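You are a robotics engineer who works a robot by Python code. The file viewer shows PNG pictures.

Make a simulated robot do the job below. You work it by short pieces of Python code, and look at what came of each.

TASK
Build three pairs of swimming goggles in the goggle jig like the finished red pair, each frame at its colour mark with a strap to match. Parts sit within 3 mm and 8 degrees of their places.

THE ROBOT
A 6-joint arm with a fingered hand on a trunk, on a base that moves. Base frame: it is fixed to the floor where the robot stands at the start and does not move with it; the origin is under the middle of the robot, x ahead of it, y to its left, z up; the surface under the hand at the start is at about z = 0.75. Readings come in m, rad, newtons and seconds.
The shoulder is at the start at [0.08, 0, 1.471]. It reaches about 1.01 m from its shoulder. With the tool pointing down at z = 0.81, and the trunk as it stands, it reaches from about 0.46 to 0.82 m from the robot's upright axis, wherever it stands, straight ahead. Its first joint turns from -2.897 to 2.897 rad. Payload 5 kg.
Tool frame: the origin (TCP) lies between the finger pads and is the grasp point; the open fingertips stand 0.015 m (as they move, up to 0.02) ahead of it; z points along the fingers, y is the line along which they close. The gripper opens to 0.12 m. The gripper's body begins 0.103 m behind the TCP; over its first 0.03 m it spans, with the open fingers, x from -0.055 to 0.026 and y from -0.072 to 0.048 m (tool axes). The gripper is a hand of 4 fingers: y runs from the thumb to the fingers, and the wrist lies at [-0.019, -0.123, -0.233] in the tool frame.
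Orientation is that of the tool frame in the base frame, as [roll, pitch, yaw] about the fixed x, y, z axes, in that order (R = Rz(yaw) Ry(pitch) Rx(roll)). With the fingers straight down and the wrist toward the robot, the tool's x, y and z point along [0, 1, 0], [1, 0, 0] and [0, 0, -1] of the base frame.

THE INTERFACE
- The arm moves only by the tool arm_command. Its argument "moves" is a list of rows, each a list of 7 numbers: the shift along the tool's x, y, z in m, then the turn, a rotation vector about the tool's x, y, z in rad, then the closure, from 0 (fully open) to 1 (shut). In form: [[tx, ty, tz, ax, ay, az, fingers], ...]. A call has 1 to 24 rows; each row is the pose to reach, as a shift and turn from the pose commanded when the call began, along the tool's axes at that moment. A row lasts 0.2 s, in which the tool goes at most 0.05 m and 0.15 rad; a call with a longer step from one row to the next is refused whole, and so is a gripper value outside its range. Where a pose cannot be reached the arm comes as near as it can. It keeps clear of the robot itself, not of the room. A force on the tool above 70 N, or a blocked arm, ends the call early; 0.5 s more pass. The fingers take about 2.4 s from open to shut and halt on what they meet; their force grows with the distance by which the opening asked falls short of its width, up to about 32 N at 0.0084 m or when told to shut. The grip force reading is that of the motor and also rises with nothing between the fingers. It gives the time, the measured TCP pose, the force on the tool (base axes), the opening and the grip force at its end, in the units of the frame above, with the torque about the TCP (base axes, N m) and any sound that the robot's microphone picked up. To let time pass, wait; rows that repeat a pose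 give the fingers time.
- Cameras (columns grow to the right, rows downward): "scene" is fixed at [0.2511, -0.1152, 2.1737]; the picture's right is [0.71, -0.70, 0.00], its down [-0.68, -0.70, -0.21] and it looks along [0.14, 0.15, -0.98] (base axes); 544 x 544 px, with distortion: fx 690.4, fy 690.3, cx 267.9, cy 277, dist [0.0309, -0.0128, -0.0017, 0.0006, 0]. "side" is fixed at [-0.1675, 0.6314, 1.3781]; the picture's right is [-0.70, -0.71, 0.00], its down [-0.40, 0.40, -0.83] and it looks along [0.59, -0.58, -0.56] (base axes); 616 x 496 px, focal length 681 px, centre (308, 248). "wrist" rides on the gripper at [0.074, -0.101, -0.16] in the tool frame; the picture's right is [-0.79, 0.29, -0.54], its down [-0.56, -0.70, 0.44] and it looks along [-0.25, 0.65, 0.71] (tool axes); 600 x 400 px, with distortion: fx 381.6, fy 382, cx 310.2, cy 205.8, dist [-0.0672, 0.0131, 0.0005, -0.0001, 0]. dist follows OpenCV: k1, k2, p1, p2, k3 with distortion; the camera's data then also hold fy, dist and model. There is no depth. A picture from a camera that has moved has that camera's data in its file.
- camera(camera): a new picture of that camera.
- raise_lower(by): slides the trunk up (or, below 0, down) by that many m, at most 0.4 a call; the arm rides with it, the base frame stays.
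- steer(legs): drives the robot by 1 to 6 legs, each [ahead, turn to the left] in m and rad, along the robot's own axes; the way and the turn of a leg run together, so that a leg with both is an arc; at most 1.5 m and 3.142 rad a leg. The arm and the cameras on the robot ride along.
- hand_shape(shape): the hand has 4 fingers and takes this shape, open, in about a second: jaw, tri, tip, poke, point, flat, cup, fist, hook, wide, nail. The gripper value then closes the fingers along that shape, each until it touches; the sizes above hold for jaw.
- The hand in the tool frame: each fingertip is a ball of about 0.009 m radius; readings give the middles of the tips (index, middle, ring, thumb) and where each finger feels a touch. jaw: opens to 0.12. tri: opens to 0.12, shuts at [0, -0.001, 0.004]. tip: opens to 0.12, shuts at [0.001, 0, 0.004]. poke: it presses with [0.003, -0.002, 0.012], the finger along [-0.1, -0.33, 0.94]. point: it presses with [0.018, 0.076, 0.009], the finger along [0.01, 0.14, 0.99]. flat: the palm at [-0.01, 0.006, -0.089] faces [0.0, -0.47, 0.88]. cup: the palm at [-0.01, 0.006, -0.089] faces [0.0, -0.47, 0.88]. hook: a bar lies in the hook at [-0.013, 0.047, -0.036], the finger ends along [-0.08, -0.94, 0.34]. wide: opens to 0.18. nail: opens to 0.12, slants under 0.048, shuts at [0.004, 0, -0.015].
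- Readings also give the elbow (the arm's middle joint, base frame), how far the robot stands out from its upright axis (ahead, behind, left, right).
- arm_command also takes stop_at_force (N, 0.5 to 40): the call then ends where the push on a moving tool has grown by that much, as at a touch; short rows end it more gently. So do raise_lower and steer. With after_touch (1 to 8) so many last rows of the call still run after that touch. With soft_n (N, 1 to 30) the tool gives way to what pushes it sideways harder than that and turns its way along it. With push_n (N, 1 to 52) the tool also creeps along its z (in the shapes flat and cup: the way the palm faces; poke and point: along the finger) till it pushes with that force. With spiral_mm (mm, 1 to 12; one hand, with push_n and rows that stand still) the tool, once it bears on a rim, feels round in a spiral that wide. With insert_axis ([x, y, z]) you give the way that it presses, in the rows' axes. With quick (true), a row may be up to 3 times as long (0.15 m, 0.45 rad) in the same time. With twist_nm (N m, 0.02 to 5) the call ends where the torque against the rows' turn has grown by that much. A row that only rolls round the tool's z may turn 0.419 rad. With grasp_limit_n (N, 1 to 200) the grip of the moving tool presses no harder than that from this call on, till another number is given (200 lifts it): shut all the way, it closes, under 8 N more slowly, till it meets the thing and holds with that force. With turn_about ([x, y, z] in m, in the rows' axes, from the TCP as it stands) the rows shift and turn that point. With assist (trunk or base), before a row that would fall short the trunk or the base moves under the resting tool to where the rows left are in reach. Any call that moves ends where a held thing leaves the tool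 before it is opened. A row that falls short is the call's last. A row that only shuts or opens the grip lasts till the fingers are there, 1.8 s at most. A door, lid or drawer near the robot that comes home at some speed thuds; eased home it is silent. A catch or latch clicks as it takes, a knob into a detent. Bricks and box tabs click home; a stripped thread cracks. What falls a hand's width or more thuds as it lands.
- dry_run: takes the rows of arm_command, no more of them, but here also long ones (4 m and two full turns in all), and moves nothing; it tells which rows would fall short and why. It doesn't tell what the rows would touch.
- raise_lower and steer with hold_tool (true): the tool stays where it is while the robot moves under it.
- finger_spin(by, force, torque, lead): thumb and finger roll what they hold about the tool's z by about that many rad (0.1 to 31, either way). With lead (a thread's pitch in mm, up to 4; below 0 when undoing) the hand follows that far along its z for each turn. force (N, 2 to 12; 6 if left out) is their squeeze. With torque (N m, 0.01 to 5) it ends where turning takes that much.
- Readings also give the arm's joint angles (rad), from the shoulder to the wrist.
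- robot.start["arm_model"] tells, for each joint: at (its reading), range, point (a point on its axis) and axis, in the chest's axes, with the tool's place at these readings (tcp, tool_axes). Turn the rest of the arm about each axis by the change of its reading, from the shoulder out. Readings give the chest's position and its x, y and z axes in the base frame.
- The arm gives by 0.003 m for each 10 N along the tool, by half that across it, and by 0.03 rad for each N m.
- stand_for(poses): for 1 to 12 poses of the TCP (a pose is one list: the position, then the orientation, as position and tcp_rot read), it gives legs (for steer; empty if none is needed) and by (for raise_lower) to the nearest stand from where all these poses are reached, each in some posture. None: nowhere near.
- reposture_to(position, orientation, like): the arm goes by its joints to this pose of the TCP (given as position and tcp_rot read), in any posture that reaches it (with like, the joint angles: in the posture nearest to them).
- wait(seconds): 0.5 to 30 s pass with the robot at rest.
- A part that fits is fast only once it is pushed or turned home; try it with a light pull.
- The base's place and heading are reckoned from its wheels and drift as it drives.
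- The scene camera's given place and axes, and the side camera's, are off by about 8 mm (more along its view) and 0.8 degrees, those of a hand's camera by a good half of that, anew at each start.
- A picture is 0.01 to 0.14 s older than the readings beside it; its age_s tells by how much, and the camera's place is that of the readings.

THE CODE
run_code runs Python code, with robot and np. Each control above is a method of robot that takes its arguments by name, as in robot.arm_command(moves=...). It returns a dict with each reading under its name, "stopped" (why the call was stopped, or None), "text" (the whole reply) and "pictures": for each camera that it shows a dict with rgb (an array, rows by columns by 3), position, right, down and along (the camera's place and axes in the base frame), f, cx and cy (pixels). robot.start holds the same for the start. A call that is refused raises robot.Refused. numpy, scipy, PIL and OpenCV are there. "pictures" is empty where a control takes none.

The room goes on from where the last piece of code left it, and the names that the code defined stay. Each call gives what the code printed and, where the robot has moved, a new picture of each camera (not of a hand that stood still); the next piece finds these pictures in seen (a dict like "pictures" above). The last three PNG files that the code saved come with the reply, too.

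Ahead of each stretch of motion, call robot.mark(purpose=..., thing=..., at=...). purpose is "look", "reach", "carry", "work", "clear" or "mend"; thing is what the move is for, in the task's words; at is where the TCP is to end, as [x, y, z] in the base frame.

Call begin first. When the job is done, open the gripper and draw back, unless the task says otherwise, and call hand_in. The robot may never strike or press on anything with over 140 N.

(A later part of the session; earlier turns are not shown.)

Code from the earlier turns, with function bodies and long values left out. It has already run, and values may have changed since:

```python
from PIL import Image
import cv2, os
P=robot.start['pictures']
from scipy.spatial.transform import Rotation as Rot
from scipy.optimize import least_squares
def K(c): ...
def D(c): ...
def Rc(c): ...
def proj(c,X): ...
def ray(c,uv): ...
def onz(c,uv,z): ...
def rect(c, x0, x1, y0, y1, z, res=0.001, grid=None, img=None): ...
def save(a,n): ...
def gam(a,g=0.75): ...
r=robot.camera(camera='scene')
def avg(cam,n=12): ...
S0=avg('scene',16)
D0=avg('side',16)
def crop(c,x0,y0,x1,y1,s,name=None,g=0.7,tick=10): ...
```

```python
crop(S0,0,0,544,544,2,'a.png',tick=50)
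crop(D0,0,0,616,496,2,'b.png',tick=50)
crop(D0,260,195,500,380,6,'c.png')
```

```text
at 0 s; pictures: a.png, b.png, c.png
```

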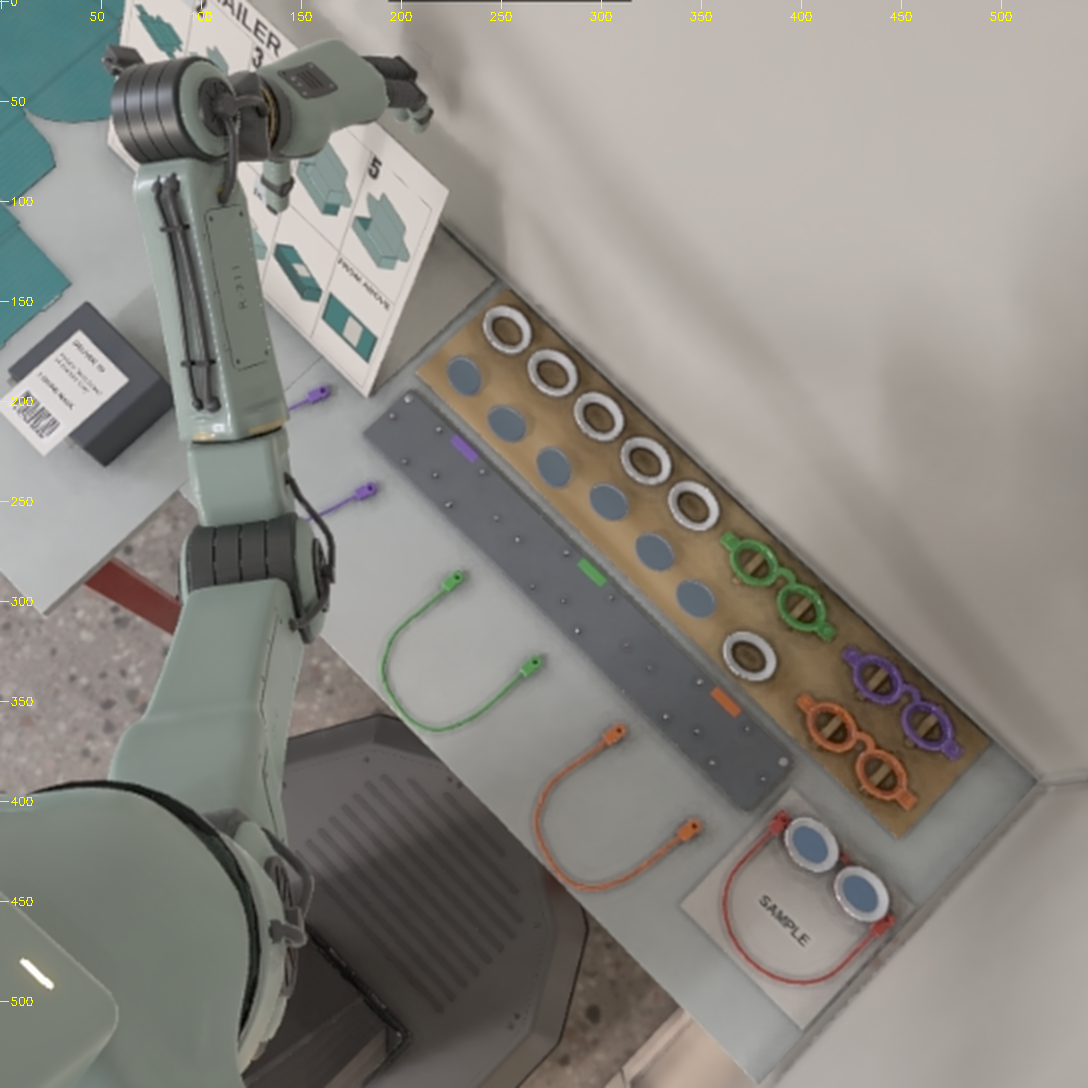

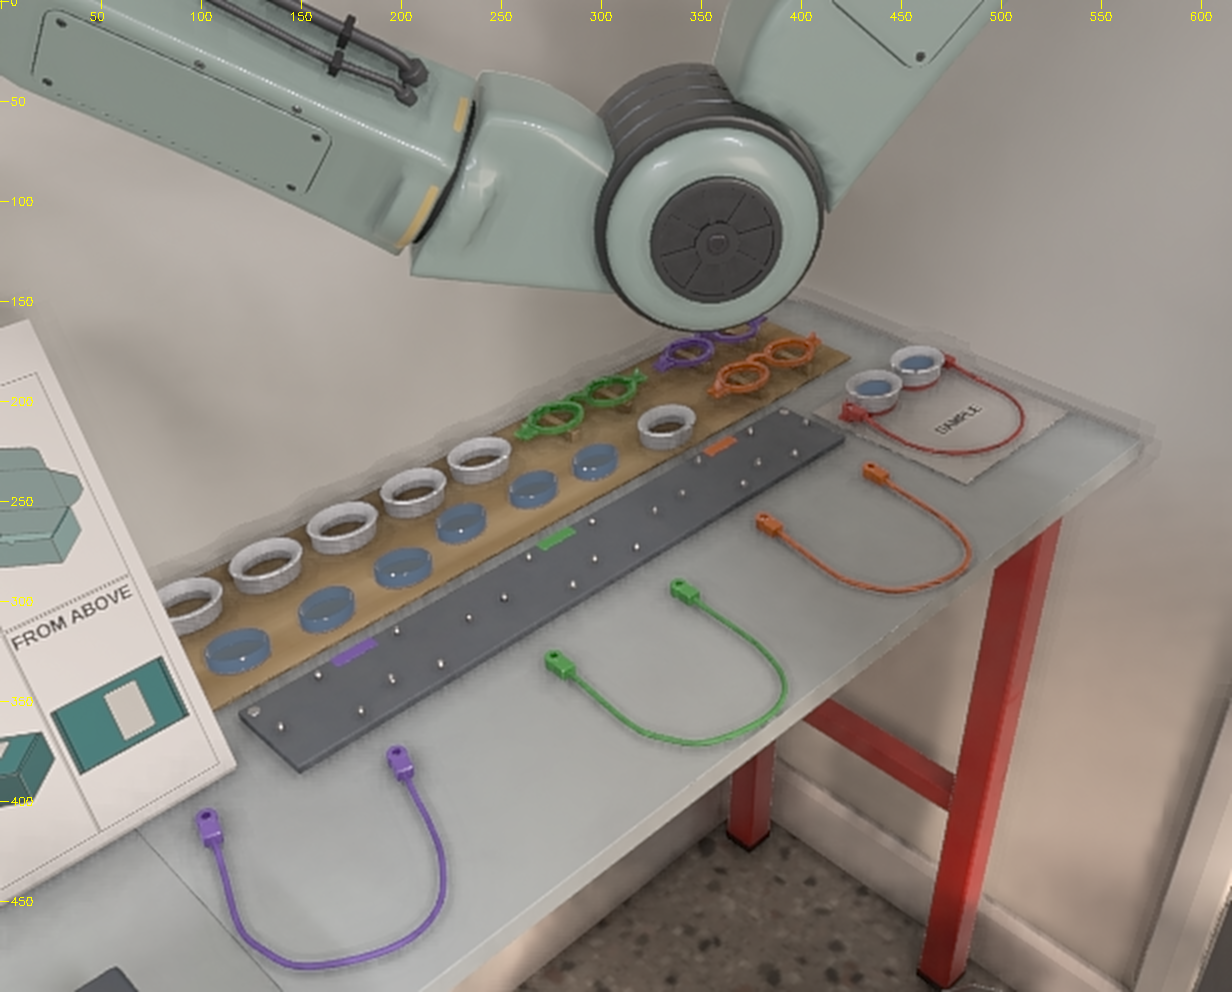

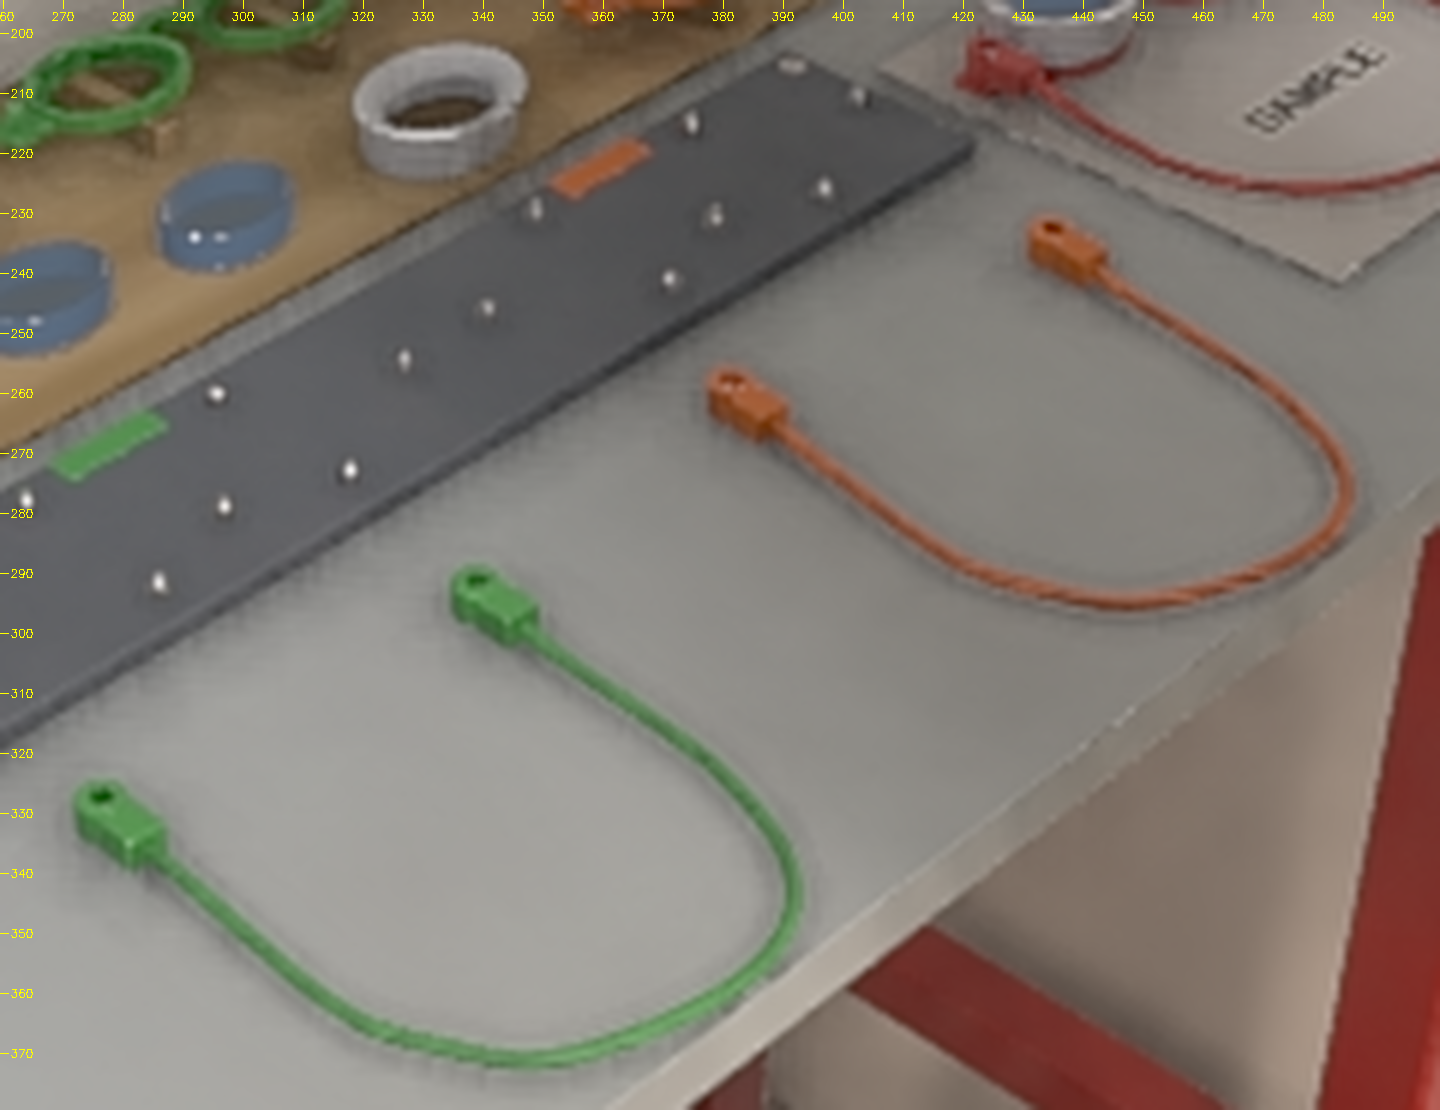

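```python
obs={ # name: (scene, side)
'pL':((195.5,207.5),(140,363)),'pTL':((219,214),(158.7,337)),'pTR':((240.5,235.3),(198,315)),'pBL':((201.8,230),(180,355)),'pN':((217,237),(195.5,339)),'pBR':((224,251.8),(220,331.5)),'pR':((247.5,258.3),(234,308)),
'gL':((258,269.2),(251.8,298)),'gTL':((282.7,275.8),(264,278)),'gTR':((305,298.2),(295.7,260)),'gBL':((265.8,292.8),(286,291.5)),'gN':((281,299.8),(297,279)),'gBR':((288,315),(318,272.8)),'gR':((312.7,322),(327,254.3)),
'oL':((324,333.3),(340.8,245.7)),'oTL':((349.5,340.5),(348.8,229.3)),'oTR':((373,364),(374.8,215)),'oBL':((332.5,357.7),(371,241)),'oN':((348,365),(378.8,230.5)),'oBR':((355.6,380.8),(397,225.8)),'oR':((381,389),(402.6,210.3)),
'scrL':((203.3,198.7),(126.5,355)),'scrR':((391.2,380.3),(391.5,205.3)),
'mP':((231.7,223.7),(176.8,325.6)),'mG':((295.5,285.7),(277.6,268.7)),'mO':((362.4,350.5),(359.6,222.6)),
'hPR':((184.5,243.5),(198,375.3)),'hPL':((161.3,195),(102.7,407.3)),'hGL':((228,288.2),(276.5,327)),'hGR':((267.3,330.5),(338.8,291)),'hOL':((309,364.8),(381.5,258)),'hOR':((346.7,412.6),(434.8,232.3)),
'card1':((395.3,393.5),(405.8,206)),'card2':((340,452),(482.8,242)),'tray1':((448.6,418.6),(425,178.3)),
'signTop':((224,94.5),(14.5,159.5)),'signBot':((183.3,198.3),(118,383)),
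}
def adj(c,p):
    o=dict(c); R=Rot.from_rotvec(p[3:6]).as_matrix()
    M=Rc(c)@R.T
    o['position']=c['position']+p[:3]; o['right'],o['down'],o['along']=M
    return o
def tri(cs,uvs):
    A=np.zeros((3,3)); b=np.zeros(3)
    for c,uv in zip(cs,uvs):
        d=ray(c,uv)[0]; M=np.eye(3)-np.outer(d,d); A+=M; b+=M@c['position']
    return np.linalg.solve(A,b)
names=list(obs)
def res(p):
    s=adj(S0,p[:6]); d=adj(D0,p[6:12]); r=[]
    for n in names:
        X=tri([s,d],obs[n]); r+=list((proj(s,X)-obs[n][0])/.4)+list((proj(d,X)-obs[n][1])/.4)
        if n in('card1','card2'): r.append((X[2]-0.751)/0.003)
        if n in('mP','mG','mO'): r.append((X[2]-p[12])/0.0005)
    r+=list(p[:3]/.006)+list(p[3:6]/.009)+list(p[6:9]/.006)+list(p[9:12]/.009)
    return np.array(r)
sol=least_squares(res,np.r_[np.zeros(12),0.756]); print(sol.x.round(4),sol.cost)
S1=adj(S0,sol.x[:6]); D1=adj(D0,sol.x[6:12])
for n in names: print(n,tri([S1,D1],obs[n]).round(4))
print('floor lines',onz(D1,[(310,460),(360,428),(388,410),(450,450),(545,492)],0).round(3))
print('legs',onz(D1,[(374,425),(472,494)],0).round(3))
print('table',onz(S1,[(518,392),(378,543),(250,141),(97,255)],0.75).round(3))
crop(D0,280,330,616,496,4,'a.png',tick=20)
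crop(D0,350,120,616,280,5,'b.png',tick=20)
```

```text
[-7.000e-04  6.000e-04 -2.200e-03  1.430e-02  1.200e-03 -6.800e-03
  7.000e-04 -6.000e-04  6.100e-03  3.200e-03 -5.400e-03  7.400e-03
  7.563e-01] 9.964109290046862
pL [0.4563 0.3351 0.7589]
pTL [0.4817 0.2888 0.759 ]
pTR [0.4813 0.2225 0.7594]
pBL [0.4312 0.2891 0.7595]
pN [0.4434 0.2552 0.7586]
pBR [0.4316 0.2216 0.7586]
pR [0.4567 0.1762 0.7597]
gL [0.4556 0.1436 0.7605]
gTL [0.4823 0.097  0.7585]
gTR [0.4813 0.0305 0.7596]
gBL [0.4321 0.0965 0.7597]
gN [0.4437 0.0634 0.7594]
gBR [0.4312 0.0305 0.7605]
gR [ 0.457  -0.0157  0.76  ]
oL [ 0.4568 -0.0483  0.7611]
oTL [ 0.4832 -0.0955  0.7595]
oTR [ 0.4826 -0.1621  0.7593]
oBL [ 0.4332 -0.0955  0.7593]
oN [ 0.4446 -0.1281  0.7599]
oBR [ 0.4324 -0.1609  0.7602]
oR [ 0.4573 -0.2078  0.7602]
scrL [0.4824 0.3385 0.7577]
scrR [ 0.485  -0.2106  0.7577]
mP [0.4867 0.2553 0.756 ]
mG [0.487  0.0638 0.7565]
mO [ 0.4876 -0.1281  0.7564]
hPR [0.385  0.294  0.7582]
hPL [0.4241 0.4087 0.7566]
hGL [0.3833 0.1595 0.7586]
hGR [0.3788 0.0384 0.7582]
hOL [ 0.3894 -0.0716  0.7586]
hOR [ 0.3747 -0.1916  0.7593]
card1 [ 0.4721 -0.2351  0.7515]
card2 [ 0.3095 -0.2365  0.7496]
tray1 [ 0.5115 -0.3435  0.7515]
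signTop [0.6032 0.3719 1.0157]
signBot [0.4531 0.3714 0.7506]
floor lines [[ 0.622 -0.135  0.   ]
 [ 0.603 -0.298  0.   ]
 [ 0.592 -0.397  0.   ]
 [ 0.397 -0.406  0.   ]
 [ 0.167 -0.465  0.   ]]
legs [[ 0.584 -0.332  0.   ]
 [ 0.284 -0.338  0.   ]]
table [[ 0.65  -0.406  0.75 ]
 [ 0.239 -0.406  0.75 ]
 [ 0.648  0.364  0.75 ]
 [ 0.236  0.409  0.75 ]]
at 0 s; pictures: a.png, b.png
```

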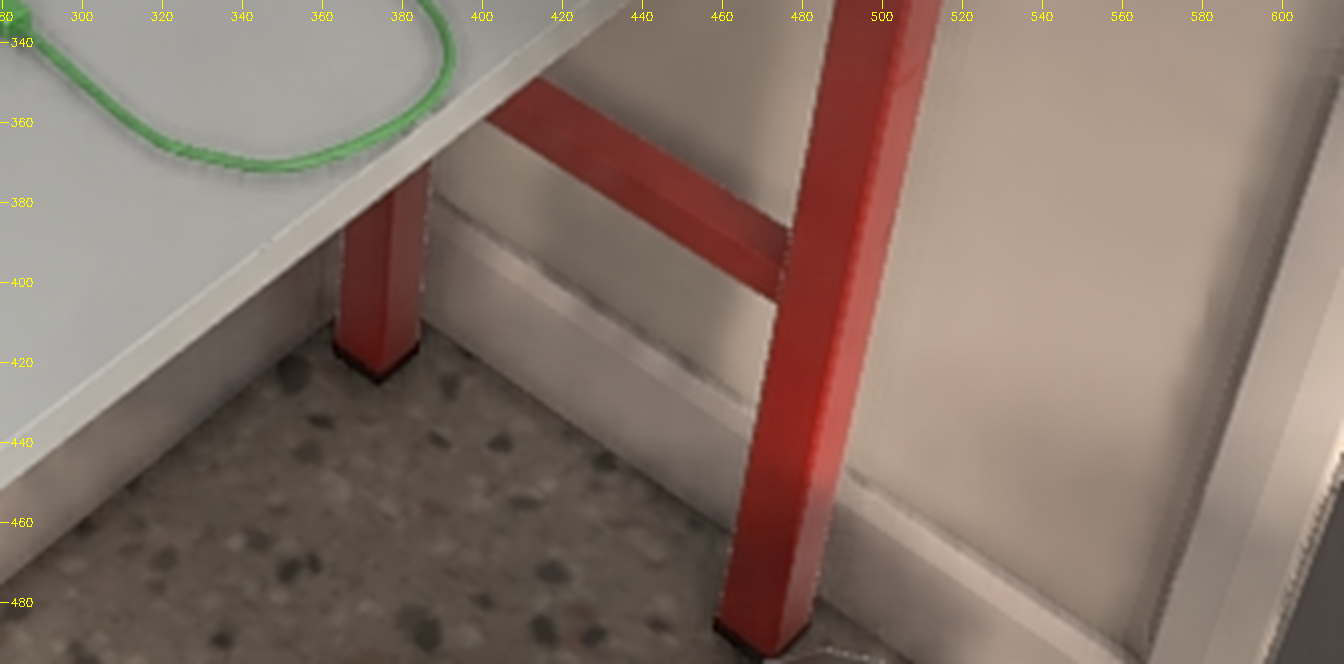

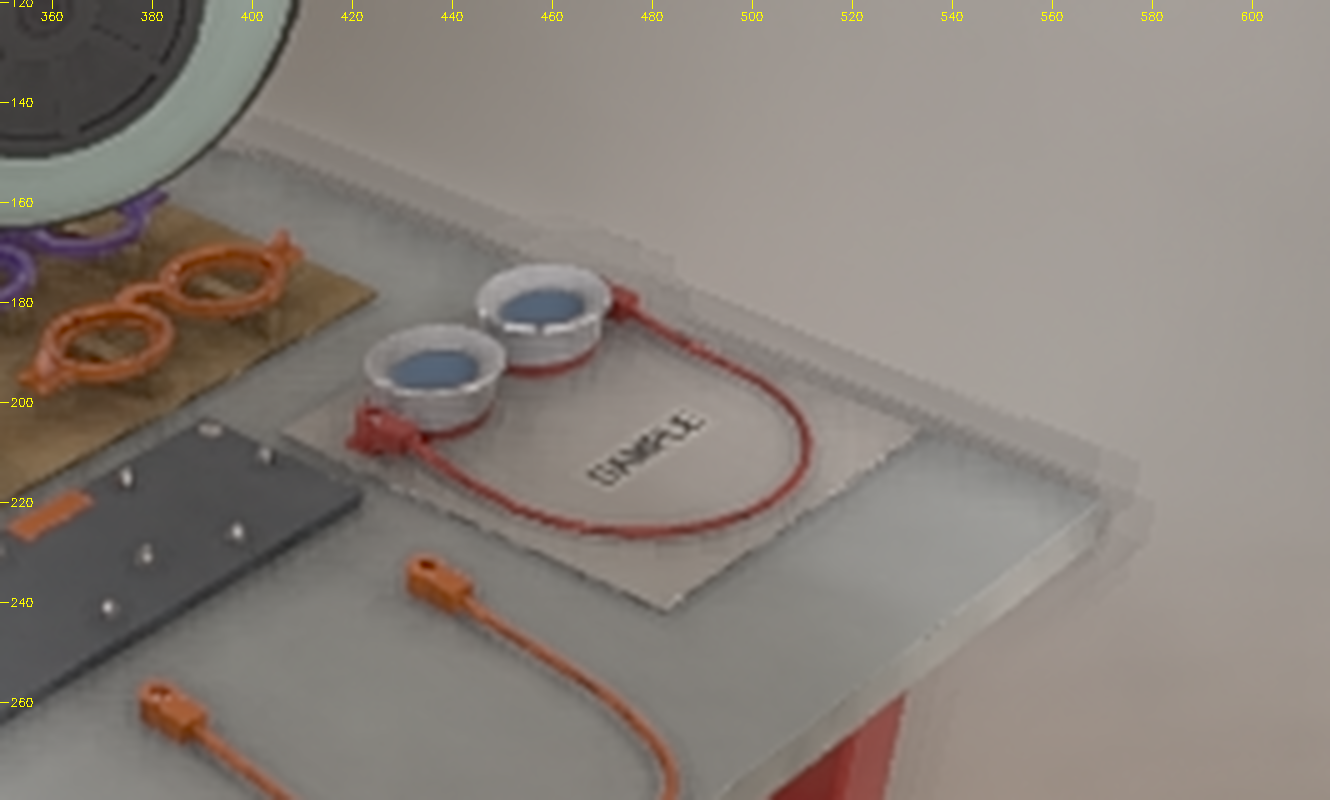

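```python
print('back skirting',onz(D1,[(280,475),(320,444),(362,410)],0).round(3))
print('right skirting',onz(D1,[(385,409),(460,463),(505,494)],0).round(3))
print('leg corners',onz(D1,[(363,417),(374,425.5),(384.5,417),(458,486),(471,495),(482,487)],0).round(3))
print('table corner',onz(D1,[(569,218.5),(393,148)],0.75).round(3))
for z in (0.08,0.1,0.12): print(z,'skirt top/wall',onz(D1,[(388,377),(466,430),(492,446),(560,494)],z).round(3)[:,1])
AM=robot.start['arm_model']
q0=np.array(AM['at']); JP=np.array(AM['point']); JA=np.array(AM['axis']); JR=np.array(AM['range'])
T0R=np.array(AM['tool_axes']).T; T0p=np.array(AM['tcp'])
act=[0,1,3,4,5,6]
def fk(q,pts=False):
    R=np.eye(3); p=np.zeros(3); out=[]
    for i in act:
        out.append(R@JP[i]+p)
        Ri=Rot.from_rotvec(JA[i]/np.linalg.norm(JA[i])*(q[i]-q0[i])).as_matrix()
        p=R@(JP[i]-Ri@JP[i])+p; R=R@Ri
    return (R@T0p+p,R@T0R,np.array(out)) if pts else (R@T0p+p,R@T0R)
def Rtool(a,lean=0.,side=0.):
    # a: heading of tool y in base (rad); lean: about tool x
    y=np.array([np.cos(a),np.sin(a),0]); z=np.array([0,0,-1.]); x=np.cross(y,z)
    return np.c_[x,y,z]@Rot.from_euler('xy',[lean,side]).as_matrix()
def ik(p,R,chest,qi=None):
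    qi=q0 if qi is None else qi
    def f(v):
        q=np.zeros(7); q[act]=v
        pp,RR=fk(q); return np.r_[pp+chest-p,0.3*Rot.from_matrix(RR@R.T).as_rotvec()]
    lo=JR[act,0]+1e-3; hi=JR[act,1]-1e-3
    s=least_squares(f,np.clip(qi[act],lo+1e-4,hi-1e-4),bounds=(lo,hi)); q=np.zeros(7); q[act]=s.x
    return q,np.linalg.norm(s.fun)
ch0=np.array(robot.start['chest position'])
np.set_printoptions(suppress=True,linewidth=200,precision=4)
def rpy(R): return Rot.from_matrix(R).as_euler('xyz')
def test(ch,a,pts):
    for p in pts:
        q,e=ik(np.array(p),Rtool(np.radians(a)),ch); _,_,J=fk(q,True)
        print(a,p,'err %.3f'%e,q[act].round(2),'elbow',(J[2]+ch).round(2),'wrist',(J[4]+ch).round(2))
pts=[(0.61,-0.25,0.77),(0.54,-0.25,0.77),(0.61,0.32,0.77),(0.456,0.26,0.77),(0.456,0.06,0.77),(0.456,-0.13,0.77),(0.375,-0.19,0.76),(0.375,0.04,0.76),(0.375,0.29,0.76),(0.415,0.41,0.76)]
for a in (0,90,-90): test(ch0,a,pts)
```

```text
back skirting [[ 0.641 -0.052  0.   ]
 [ 0.639 -0.187  0.   ]
 [ 0.64  -0.348  0.   ]]
right skirting [[ 0.6   -0.394  0.   ]
 [ 0.356 -0.391  0.   ]
 [ 0.23  -0.393  0.   ]]
leg corners [[ 0.622 -0.332  0.   ]
 [ 0.583 -0.33   0.   ]
 [ 0.582 -0.372  0.   ]
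 [ 0.32  -0.333  0.   ]
 [ 0.284 -0.334  0.   ]
 [ 0.279 -0.371  0.   ]]
table corner [[ 0.244 -0.406  0.75 ]
 [ 0.643 -0.405  0.75 ]]
0.08 skirt top/wall [-0.426 -0.424 -0.427 -0.421]
0.1 skirt top/wall [-0.41  -0.407 -0.411 -0.404]
0.12 skirt top/wall [-0.394 -0.391 -0.395 -0.388]
0 (0.61, -0.25, 0.77) err 0.000 [ 0.59  0.3   1.11  0.44 -0.9  -0.77] elbow [ 0.21 -0.09  1.09] wrist [ 0.49 -0.27  1.  ]
0 (0.54, -0.25, 0.77) err 0.000 [ 0.68  0.14  1.33  0.46 -1.   -0.83] elbow [ 0.16 -0.06  1.07] wrist [ 0.42 -0.27  1.  ]
0 (0.61, 0.32, 0.77) err 0.000 [-0.64  0.36  1.03 -0.47 -0.9   0.84] elbow [0.22 0.11 1.1 ] wrist [0.49 0.3  1.  ]
0 (0.456, 0.26, 0.77) err 0.000 [-0.76 -0.07  1.58 -0.49 -1.07  0.9 ] elbow [0.09 0.01 1.06] wrist [0.33 0.24 1.  ]
0 (0.456, 0.06, 0.77) err 0.000 [-0.16 -0.29  1.78 -0.13 -0.85  0.21] elbow [ 0.   -0.01  1.07] wrist [0.33 0.04 1.  ]
0 (0.456, -0.13, 0.77) err 0.000 [ 0.54 -0.2   1.7   0.38 -0.97 -0.67] elbow [0.04 0.02 1.06] wrist [ 0.33 -0.15  1.  ]
0 (0.375, -0.19, 0.76) err 0.000 [ 0.89 -0.25  1.72  0.55 -1.09 -1.05] elbow [0.04 0.05 1.07] wrist [ 0.25 -0.21  0.99]
0 (0.375, 0.04, 0.76) err 0.000 [-0.12 -0.48  1.87 -0.1  -0.75  0.17] elbow [-0.07 -0.02  1.09] wrist [0.25 0.02 0.99]
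0 (0.375, 0.29, 0.76) err 0.000 [-1.01 -0.13  1.61 -0.59 -1.17  1.15] elbow [ 0.07 -0.01  1.06] wrist [0.25 0.27 0.99]
0 (0.415, 0.41, 0.76) err 0.000 [-1.07  0.18  1.25 -0.61 -1.17  1.24] elbow [0.13 0.1  1.08] wrist [0.29 0.39 0.99]
90 (0.61, -0.25, 0.77) err 0.047 [ 0.59  0.85  0.21  0.52 -1.38 -2.34] elbow [ 0.36 -0.19  1.23] wrist [ 0.59 -0.34  1.03]
90 (0.54, -0.25, 0.77) err 0.012 [ 0.66  0.82  0.21  0.5  -1.45 -2.4 ] elbow [ 0.34 -0.2   1.22] wrist [ 0.55 -0.36  1.01]
90 (0.61, 0.32, 0.77) err 0.000 [-0.34  0.71  0.4   0.74 -1.01 -1.6 ] elbow [0.36 0.1  1.19] wrist [0.63 0.2  1.  ]
90 (0.456, 0.26, 0.77) err 0.000 [-0.33  0.11  1.38  0.63 -1.3  -1.35] elbow [0.16 0.03 1.07] wrist [0.48 0.14 1.  ]
90 (0.456, 0.06, 0.77) err 0.000 [ 0.16  0.06  1.43  0.64 -1.61 -1.74] elbow [ 0.14 -0.01  1.07] wrist [ 0.48 -0.06  1.  ]
90 (0.456, -0.13, 0.77) err 0.000 [ 0.57  0.25  1.19  0.55 -1.79 -2.12] elbow [ 0.2  -0.07  1.09] wrist [ 0.48 -0.25  1.  ]
90 (0.375, -0.19, 0.76) err 0.000 [ 0.78  0.18  1.25  0.46 -1.89 -2.31] elbow [ 0.16 -0.08  1.08] wrist [ 0.39 -0.31  0.99]
90 (0.375, 0.04, 0.76) err 0.000 [ 0.26 -0.12  1.6   0.62 -1.65 -1.83] elbow [0.07 0.   1.06] wrist [ 0.39 -0.08  0.99]
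90 (0.375, 0.29, 0.76) err 0.000 [-0.49 -0.04  1.52  0.6  -1.21 -1.22] elbow [0.1  0.01 1.06] wrist [0.39 0.17 0.99]
90 (0.415, 0.41, 0.76) err 0.000 [-0.68  0.22  1.21  0.57 -1.06 -1.08] elbow [0.18 0.08 1.08] wrist [0.43 0.29 0.99]
-90 (0.61, -0.25, 0.77) err 0.000 [ 0.24  0.42  0.92 -0.66 -1.25  1.51] elbow [ 0.28 -0.05  1.12] wrist [ 0.59 -0.13  1.  ]
-90 (0.54, -0.25, 0.77) err 0.000 [ 0.28  0.22  1.24 -0.64 -1.31  1.42] elbow [ 0.2  -0.03  1.08] wrist [ 0.52 -0.13  1.  ]
-90 (0.61, 0.32, 0.77) err 0.055 [-0.71  0.86  0.21 -0.47 -1.41  2.42] elbow [0.33 0.22 1.23] wrist [0.55 0.4  1.04]
-90 (0.456, 0.26, 0.77) err 0.000 [-0.82  0.41  0.94 -0.44 -1.83  2.38] elbow [0.22 0.15 1.11] wrist [0.44 0.38 1.  ]
-90 (0.456, 0.06, 0.77) err 0.000 [-0.47  0.06  1.43 -0.58 -1.79  2.  ] elbow [0.14 0.03 1.07] wrist [0.44 0.18 1.  ]
-90 (0.456, -0.13, 0.77) err 0.000 [ 0.02 -0.05  1.56 -0.65 -1.51  1.59] elbow [ 0.1  -0.    1.06] wrist [ 0.44 -0.01  1.  ]
-90 (0.375, -0.19, 0.76) err 0.000 [ 0.24 -0.22  1.69 -0.64 -1.35  1.44] elbow [0.03 0.01 1.06] wrist [ 0.36 -0.07  0.99]
-90 (0.375, 0.04, 0.76) err 0.000 [-0.53 -0.13  1.61 -0.56 -1.81  2.06] elbow [ 0.07 -0.01  1.06] wrist [0.36 0.16 0.99]
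-90 (0.375, 0.29, 0.76) err 0.000 [-0.98  0.34  1.03 -0.36 -1.91  2.53] elbow [0.18 0.14 1.1 ] wrist [0.36 0.41 0.99]
-90 (0.415, 0.41, 0.76) err 0.024 [-1.03  0.81  0.21 -0.31 -1.55  2.69] elbow [0.25 0.28 1.22] wrist [0.38 0.51 1.01]
at 0 s; pictures: none, as the robot has not moved
```

```python
from scipy.interpolate import CubicSpline, PchipInterpolator
from scipy.spatial.transform import RotationSpline, Slerp
class St: pass
st=St(); st.r=robot.start; st.g=0.0; st.log=[]
def upd(r,show=True):
    st.r=r; st.log.append({k:v for k,v in r.items() if k!='pictures'})
    if show:
        print('t',r['t'],'pos',np.array(r['position']),'rot',np.degrees(r['tcp_rot']).round(2),'F',r['contact_force'],'T',r['torque'],'w',r['gripper_width'],'ff',r['finger_force'],'stopped',r['stopped'])
        for l in r['text'].split('\n'):
            if not l.startswith(('t:','position','tcp_rot','contact_force','torque','gripper_width','finger_force','shape','elbow','trunk travel','robot x','stands out','chest','joint angles')): print('   ',l)
    return r
def cur(): return np.array(st.r['position'],float),Rot.from_euler('xyz',st.r['tcp_rot']).as_matrix()
def rows_from(poses,base=None):
    p0,R0=cur() if base is None else base
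    return [list(map(float,np.r_[R0.T@(p-p0),Rot.from_matrix(R0.T@R).as_rotvec(),np.clip(g,0,1)])) for p,R,g in poses]
def plan(wps,v=0.04,w=0.125,nmin=2,start=None):
    # wps: (p,R,g) ; smooth path, eased at both ends
    p0,R0=cur() if start is None else start[:2]
    P=[p0]+[np.array(x[0],float) for x in wps]; Rs=[R0]
    G=[st.g if start is None else start[2]]
    for x in wps: Rs.append(Rs[-1] if x[1] is None else x[1]); G.append(G[-1] if x[2] is None else x[2])
    rv=np.array([Rot.from_matrix(R0.T@R).as_rotvec() for R in Rs])
    d=[max(np.linalg.norm(P[i+1]-P[i])/v,np.linalg.norm(Rot.from_matrix(Rs[i].T@Rs[i+1]).as_rotvec())/w,abs(G[i+1]-G[i])/0.09,0.3) for i in range(len(P)-1)]
    s=np.r_[0,np.cumsum(d)]
    f=PchipInterpolator(s,np.c_[np.array(P),rv,G]) if len(P)>2 else (lambda u:(np.c_[np.array(P),rv,G][0]+np.outer(u/s[-1],np.diff(np.c_[np.array(P),rv,G],axis=0)[0])))
    n=max(nmin,int(np.ceil(s[-1]+1.5)))
    while True:
        ww=np.ones(n)
        if n>=4: ww[0]=.45; ww[-1]=.3; ww[-2]=.7
        u=np.cumsum(ww)/ww.sum()*s[-1]; Y=f(u)
        poses=[(y[:3],R0@Rot.from_rotvec(y[3:6]).as_matrix(),y[6]) for y in Y]
        pp=[(p0,R0,0)]+poses
        ok=all(np.linalg.norm(b[0]-a[0])<0.049 and np.linalg.norm(Rot.from_matrix(a[1].T@b[1]).as_rotvec())<0.148 for a,b in zip(pp,pp[1:]))
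        if ok: return poses
        n+=1
def run(poses,show=True,**kw):
    assert len(poses)<=24,len(poses)
    r=robot.arm_command(moves=rows_from(poses),**kw); st.g=float(np.clip(poses[-1][2],0,1)); return upd(r,show)
def dry(poses): 
    r=robot.dry_run(moves=rows_from(poses)); print(r['text'] if isinstance(r,dict) else r)
W0=robot.start['pictures']['wrist']; p_,R_=cur()
CAMp=R_.T@(W0['position']-p_); CAMR=Rc(W0)@R_   # rows: right, down, along in tool axes
print(CAMp,CAMR)
def wcam(p,R,cp=None,cR=None):
    c={k:W0[k] for k in('f','fy','cx','cy','dist')}; c['position']=p+R@(CAMp if cp is None else cp); c['right'],c['down'],c['along']=(CAMR if cR is None else cR)@R.T; return c
mask=np.zeros((400,600),np.uint8); cv2.fillPoly(mask,[np.array([(600,128),(460,88),(410,98),(312,180),(340,220),(375,210),(335,270),(305,325),(245,400),(335,400),(400,385),(500,292),(560,400),(600,400)])],1)
def preview(p,R):
    c=wcam(np.array(p),R); u,v=np.meshgrid(np.arange(600),np.arange(400)); X=onz(c,np.c_[u.ravel(),v.ravel()],0.756)
    uv=proj(S1,X).reshape(400,600,2).astype(np.float32); o=cv2.remap(S0['rgb'],uv[...,0],uv[...,1],cv2.INTER_LINEAR); o[mask>0]//=3; return gam(o)
rad=np.radians
cands=[((0.45,0.28,0.96),Rtool(rad(-15))),((0.42,0.2,0.92),Rtool(rad(-30))),((0.42,0.05,0.9),Rtool(rad(-50),0,rad(5))),((0.46,-0.08,0.88),Rtool(rad(-70),0,rad(12))),((0.52,-0.22,0.85),Rtool(rad(-90),0,rad(20))),((0.543,-0.255,0.80),Rtool(rad(-90),0,rad(20)))]
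print(cands[-1][1])
ims=[preview(*c) for c in cands]; save(np.vstack([np.hstack(ims[:2]),np.hstack(ims[2:4]),np.hstack(ims[4:])]),'a.png')
```

```text
[ 0.0734 -0.101  -0.1585] [[-0.7878  0.2879 -0.5445]
 [-0.5615 -0.699   0.4428]
 [-0.2532  0.6546  0.7123]]
[[ 0.9397  0.      0.342 ]
 [ 0.     -1.      0.    ]
 [ 0.342   0.     -0.9397]]
at 0 s; pictures: a.png
```

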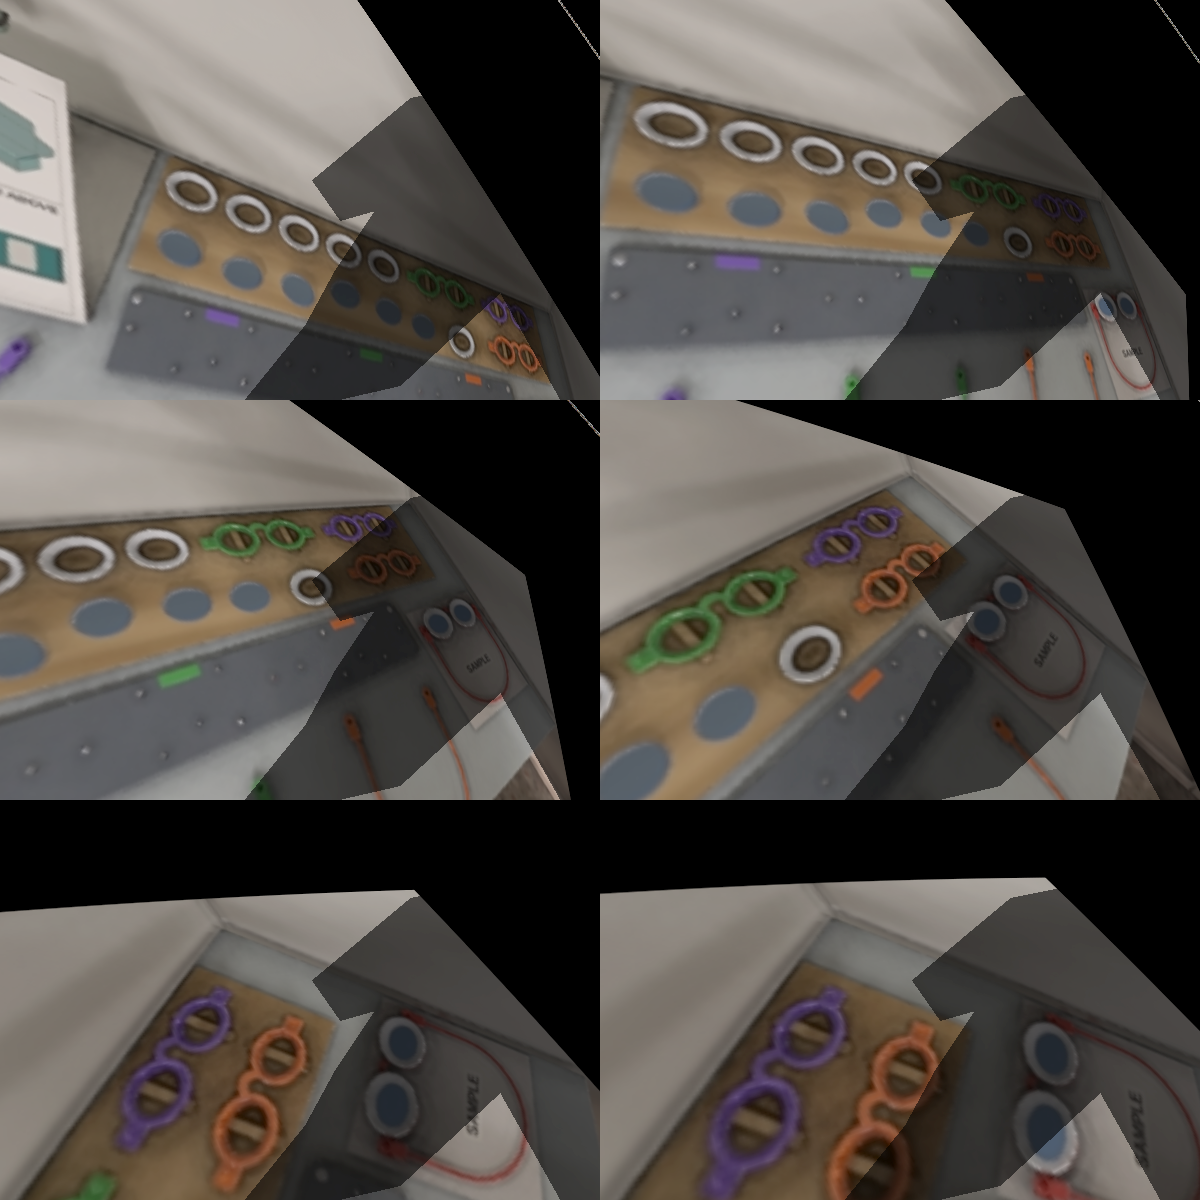

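```python
poses=plan([((0.485,0.37,1.02),Rtool(rad(-8)),None),((0.42,0.21,0.90),Rtool(rad(-28)),None)])
print(len(poses)); dry(poses)
robot.mark(purpose='reach',thing='orange frame',at=[0.543,-0.255,0.78])
run(poses)
upd(robot.hand_shape(shape='tip'))
views=[]
def snap(n=6,others=True):
    c=avg('wrist',n); p,R=cur(); v={'w':c,'p':p,'R':R,'tips':np.array(st.r['fingertips']),'r':{k:x for k,x in st.r.items() if k!='pictures'}}
    if others: v['s']=avg('scene',n); v['d']=avg('side',n)
    views.append(v); return v
v=snap(); print(st.r['text'])
crop(v['w'],0,0,600,400,2,'a.png',tick=50)
```

```text
10
every row is in reach
fingertips at the last pose, as now bent (base frame): [[0.484, 0.184, 0.895], [0.475, 0.165, 0.894], [0.464, 0.145, 0.899], [0.359, 0.242, 0.897]]
t 2.4 pos [0.4208 0.2104 0.8978] rot [179.85   0.06  61.88] F [0.6, -0.6, 0.4] T [0.0, 0.01, 0.0] w 0.1197 ff 0.1 stopped None
    fingertips: [[0.0084, 0.068, 0.0034], [-0.0135, 0.0698, 0.0048], [-0.0362, 0.0691, 0.0001], [0.0007, -0.069, 0.0018]]
    joints allow a turn about the tool's z of: [0.524, -2.618]
t 3.3 pos [0.4206 0.2107 0.8982] rot [179.79   0.    61.99] F [0.4, -0.4, 0.4] T [-0.02, 0.01, -0.01] w 0.1161 ff 0.0 stopped None
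    fingertips: [[-0.0004, 0.0643, 0.0052], [-0.0119, -0.0043, -0.0506], [-0.0335, -0.0096, -0.063], [-0.0006, -0.0703, 0.002]]
t: 3.3
position: [0.4206, 0.2107, 0.8982]
tcp_rot: [3.138, 0.0, 1.082]
contact_force: [0.4, -0.4, 0.4]
torque: [-0.02, 0.01, -0.01]
gripper_width: 0.1161
finger_force: 0.0
shape: tip
fingertips: [[-0.0004, 0.0643, 0.0052], [-0.0119, -0.0043, -0.0506], [-0.0335, -0.0096, -0.063], [-0.0006, -0.0703, 0.002]]
joint angles: [-0.848, -0.093, 0.0, 1.981, -0.635, -1.688, 1.194]
elbow: [0.0832, 0.003, 1.0618]
trunk travel left (down, up): [-0.75, 0.09]
robot x, y, heading: [-0.0002, 0.002, -0.002]
stands out: [0.491, 0.296, 0.351, 0.338]
chest position: [0.0004, 0.0004, 1.4706]
chest axes: [[1.0, 0.0, 0.0], [0.0, 1.0, -0.0001], [0.0, 0.0001, 1.0]]
at 3 s; pictures: scene, wrist, side, a.png
```

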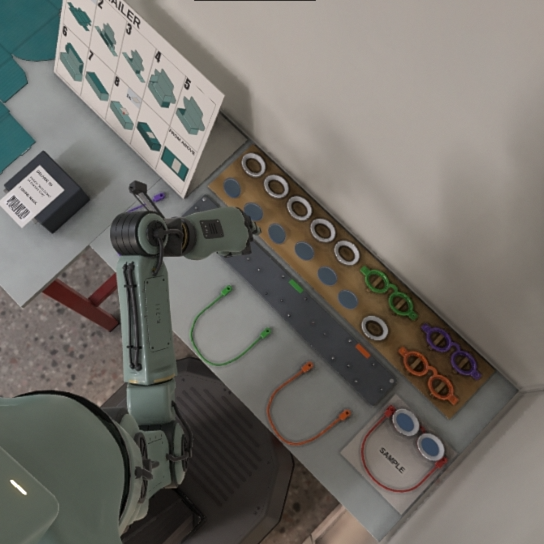

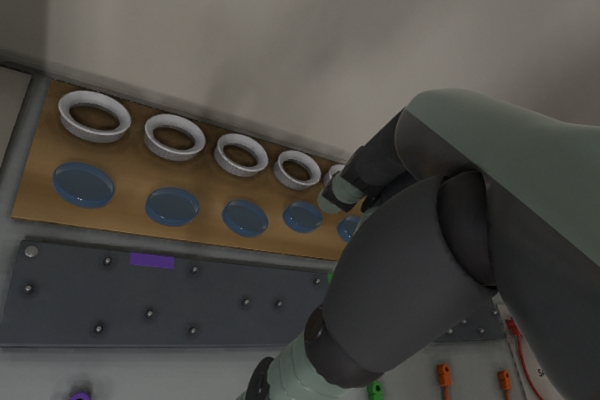

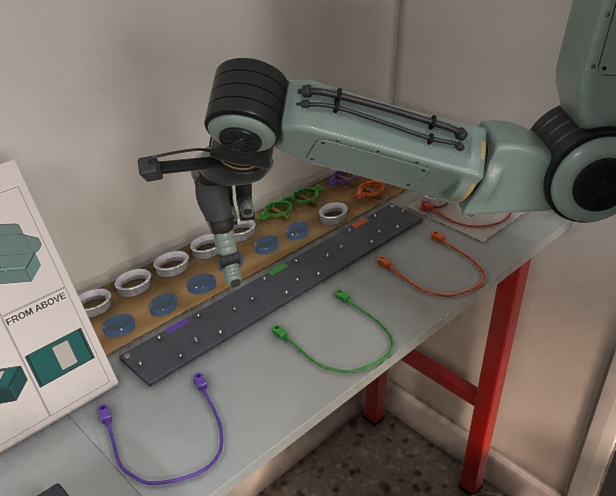

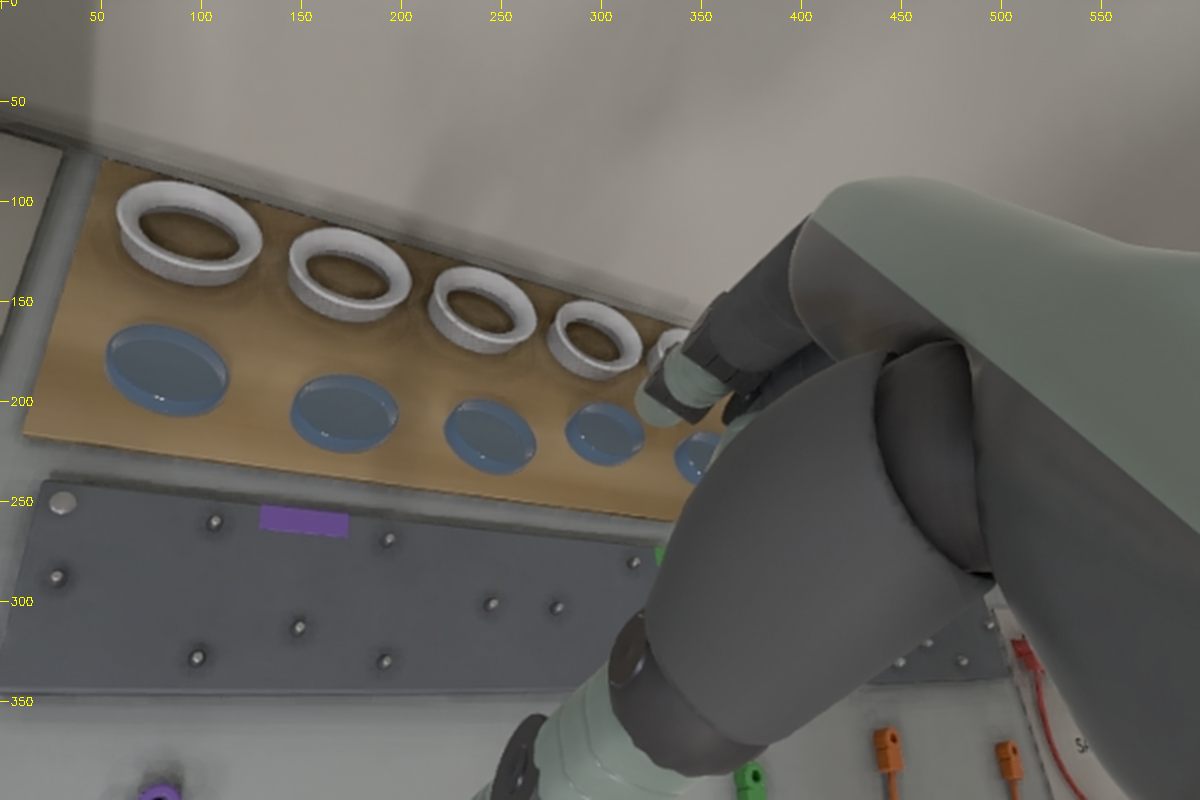

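```python
crop(v['w'],10,230,340,345,4,'a.png',tick=20)
crop(v['w'],40,75,280,245,6,'b.png',tick=20)
o1=crop(v['w'],350,280,560,400,4,None,tick=20); o2=crop(v['d'],130,130,340,310,4,None,tick=20); save(np.vstack([o1,o2]),'c.png')
for n in names: print(n,proj(v['w'],tri([S1,D1],obs[n])).round(1),end='; ')
```

```text
pL [ 37.5 280.3]; pTL [115.  252.4]; pTR [200.2 261.3]; pBL [107.  319.7]; pN [157.3 304.8]; pBR [200.4 321.3]; pR [251.8 292.6]; gL [284.7 295.3]; gTL [321.1 271.9]; gTR [370.6 276.8]; gBL [329.  321.7]; gN [353.3 310.3]; gBR [380.1 322.4]; gR [404.7 299.7]; oL [424.2 300.4]; oTL [442.4 281.6]; oTR [472.6 284.7]; oBL [452.9 320.6]; oN [466.3 311.5]; oBR [483.7 320.8]; oR [496.9 303.1]; scrL [ 39.2 244.3]; scrR [490.4 285. ]; mP [159.6 252.4]; mG [344.7 270.6]; mO [455.  280.4]; hPR [ 91.  392.2]; hPL [-127.5  327.4]; hGL [274.6 381.7]; hGR [382.9 376.6]; hOL [450.  358.8]; hOR [509.5 364.6]; card1 [498.6 295.4]; card2 [536.3 414.1]; tray1 [525.4 274.8]; signTop [  24.1 -422.4]; signBot [-28.8 284.5];
at 3 s; pictures: a.png, b.png, c.png
```

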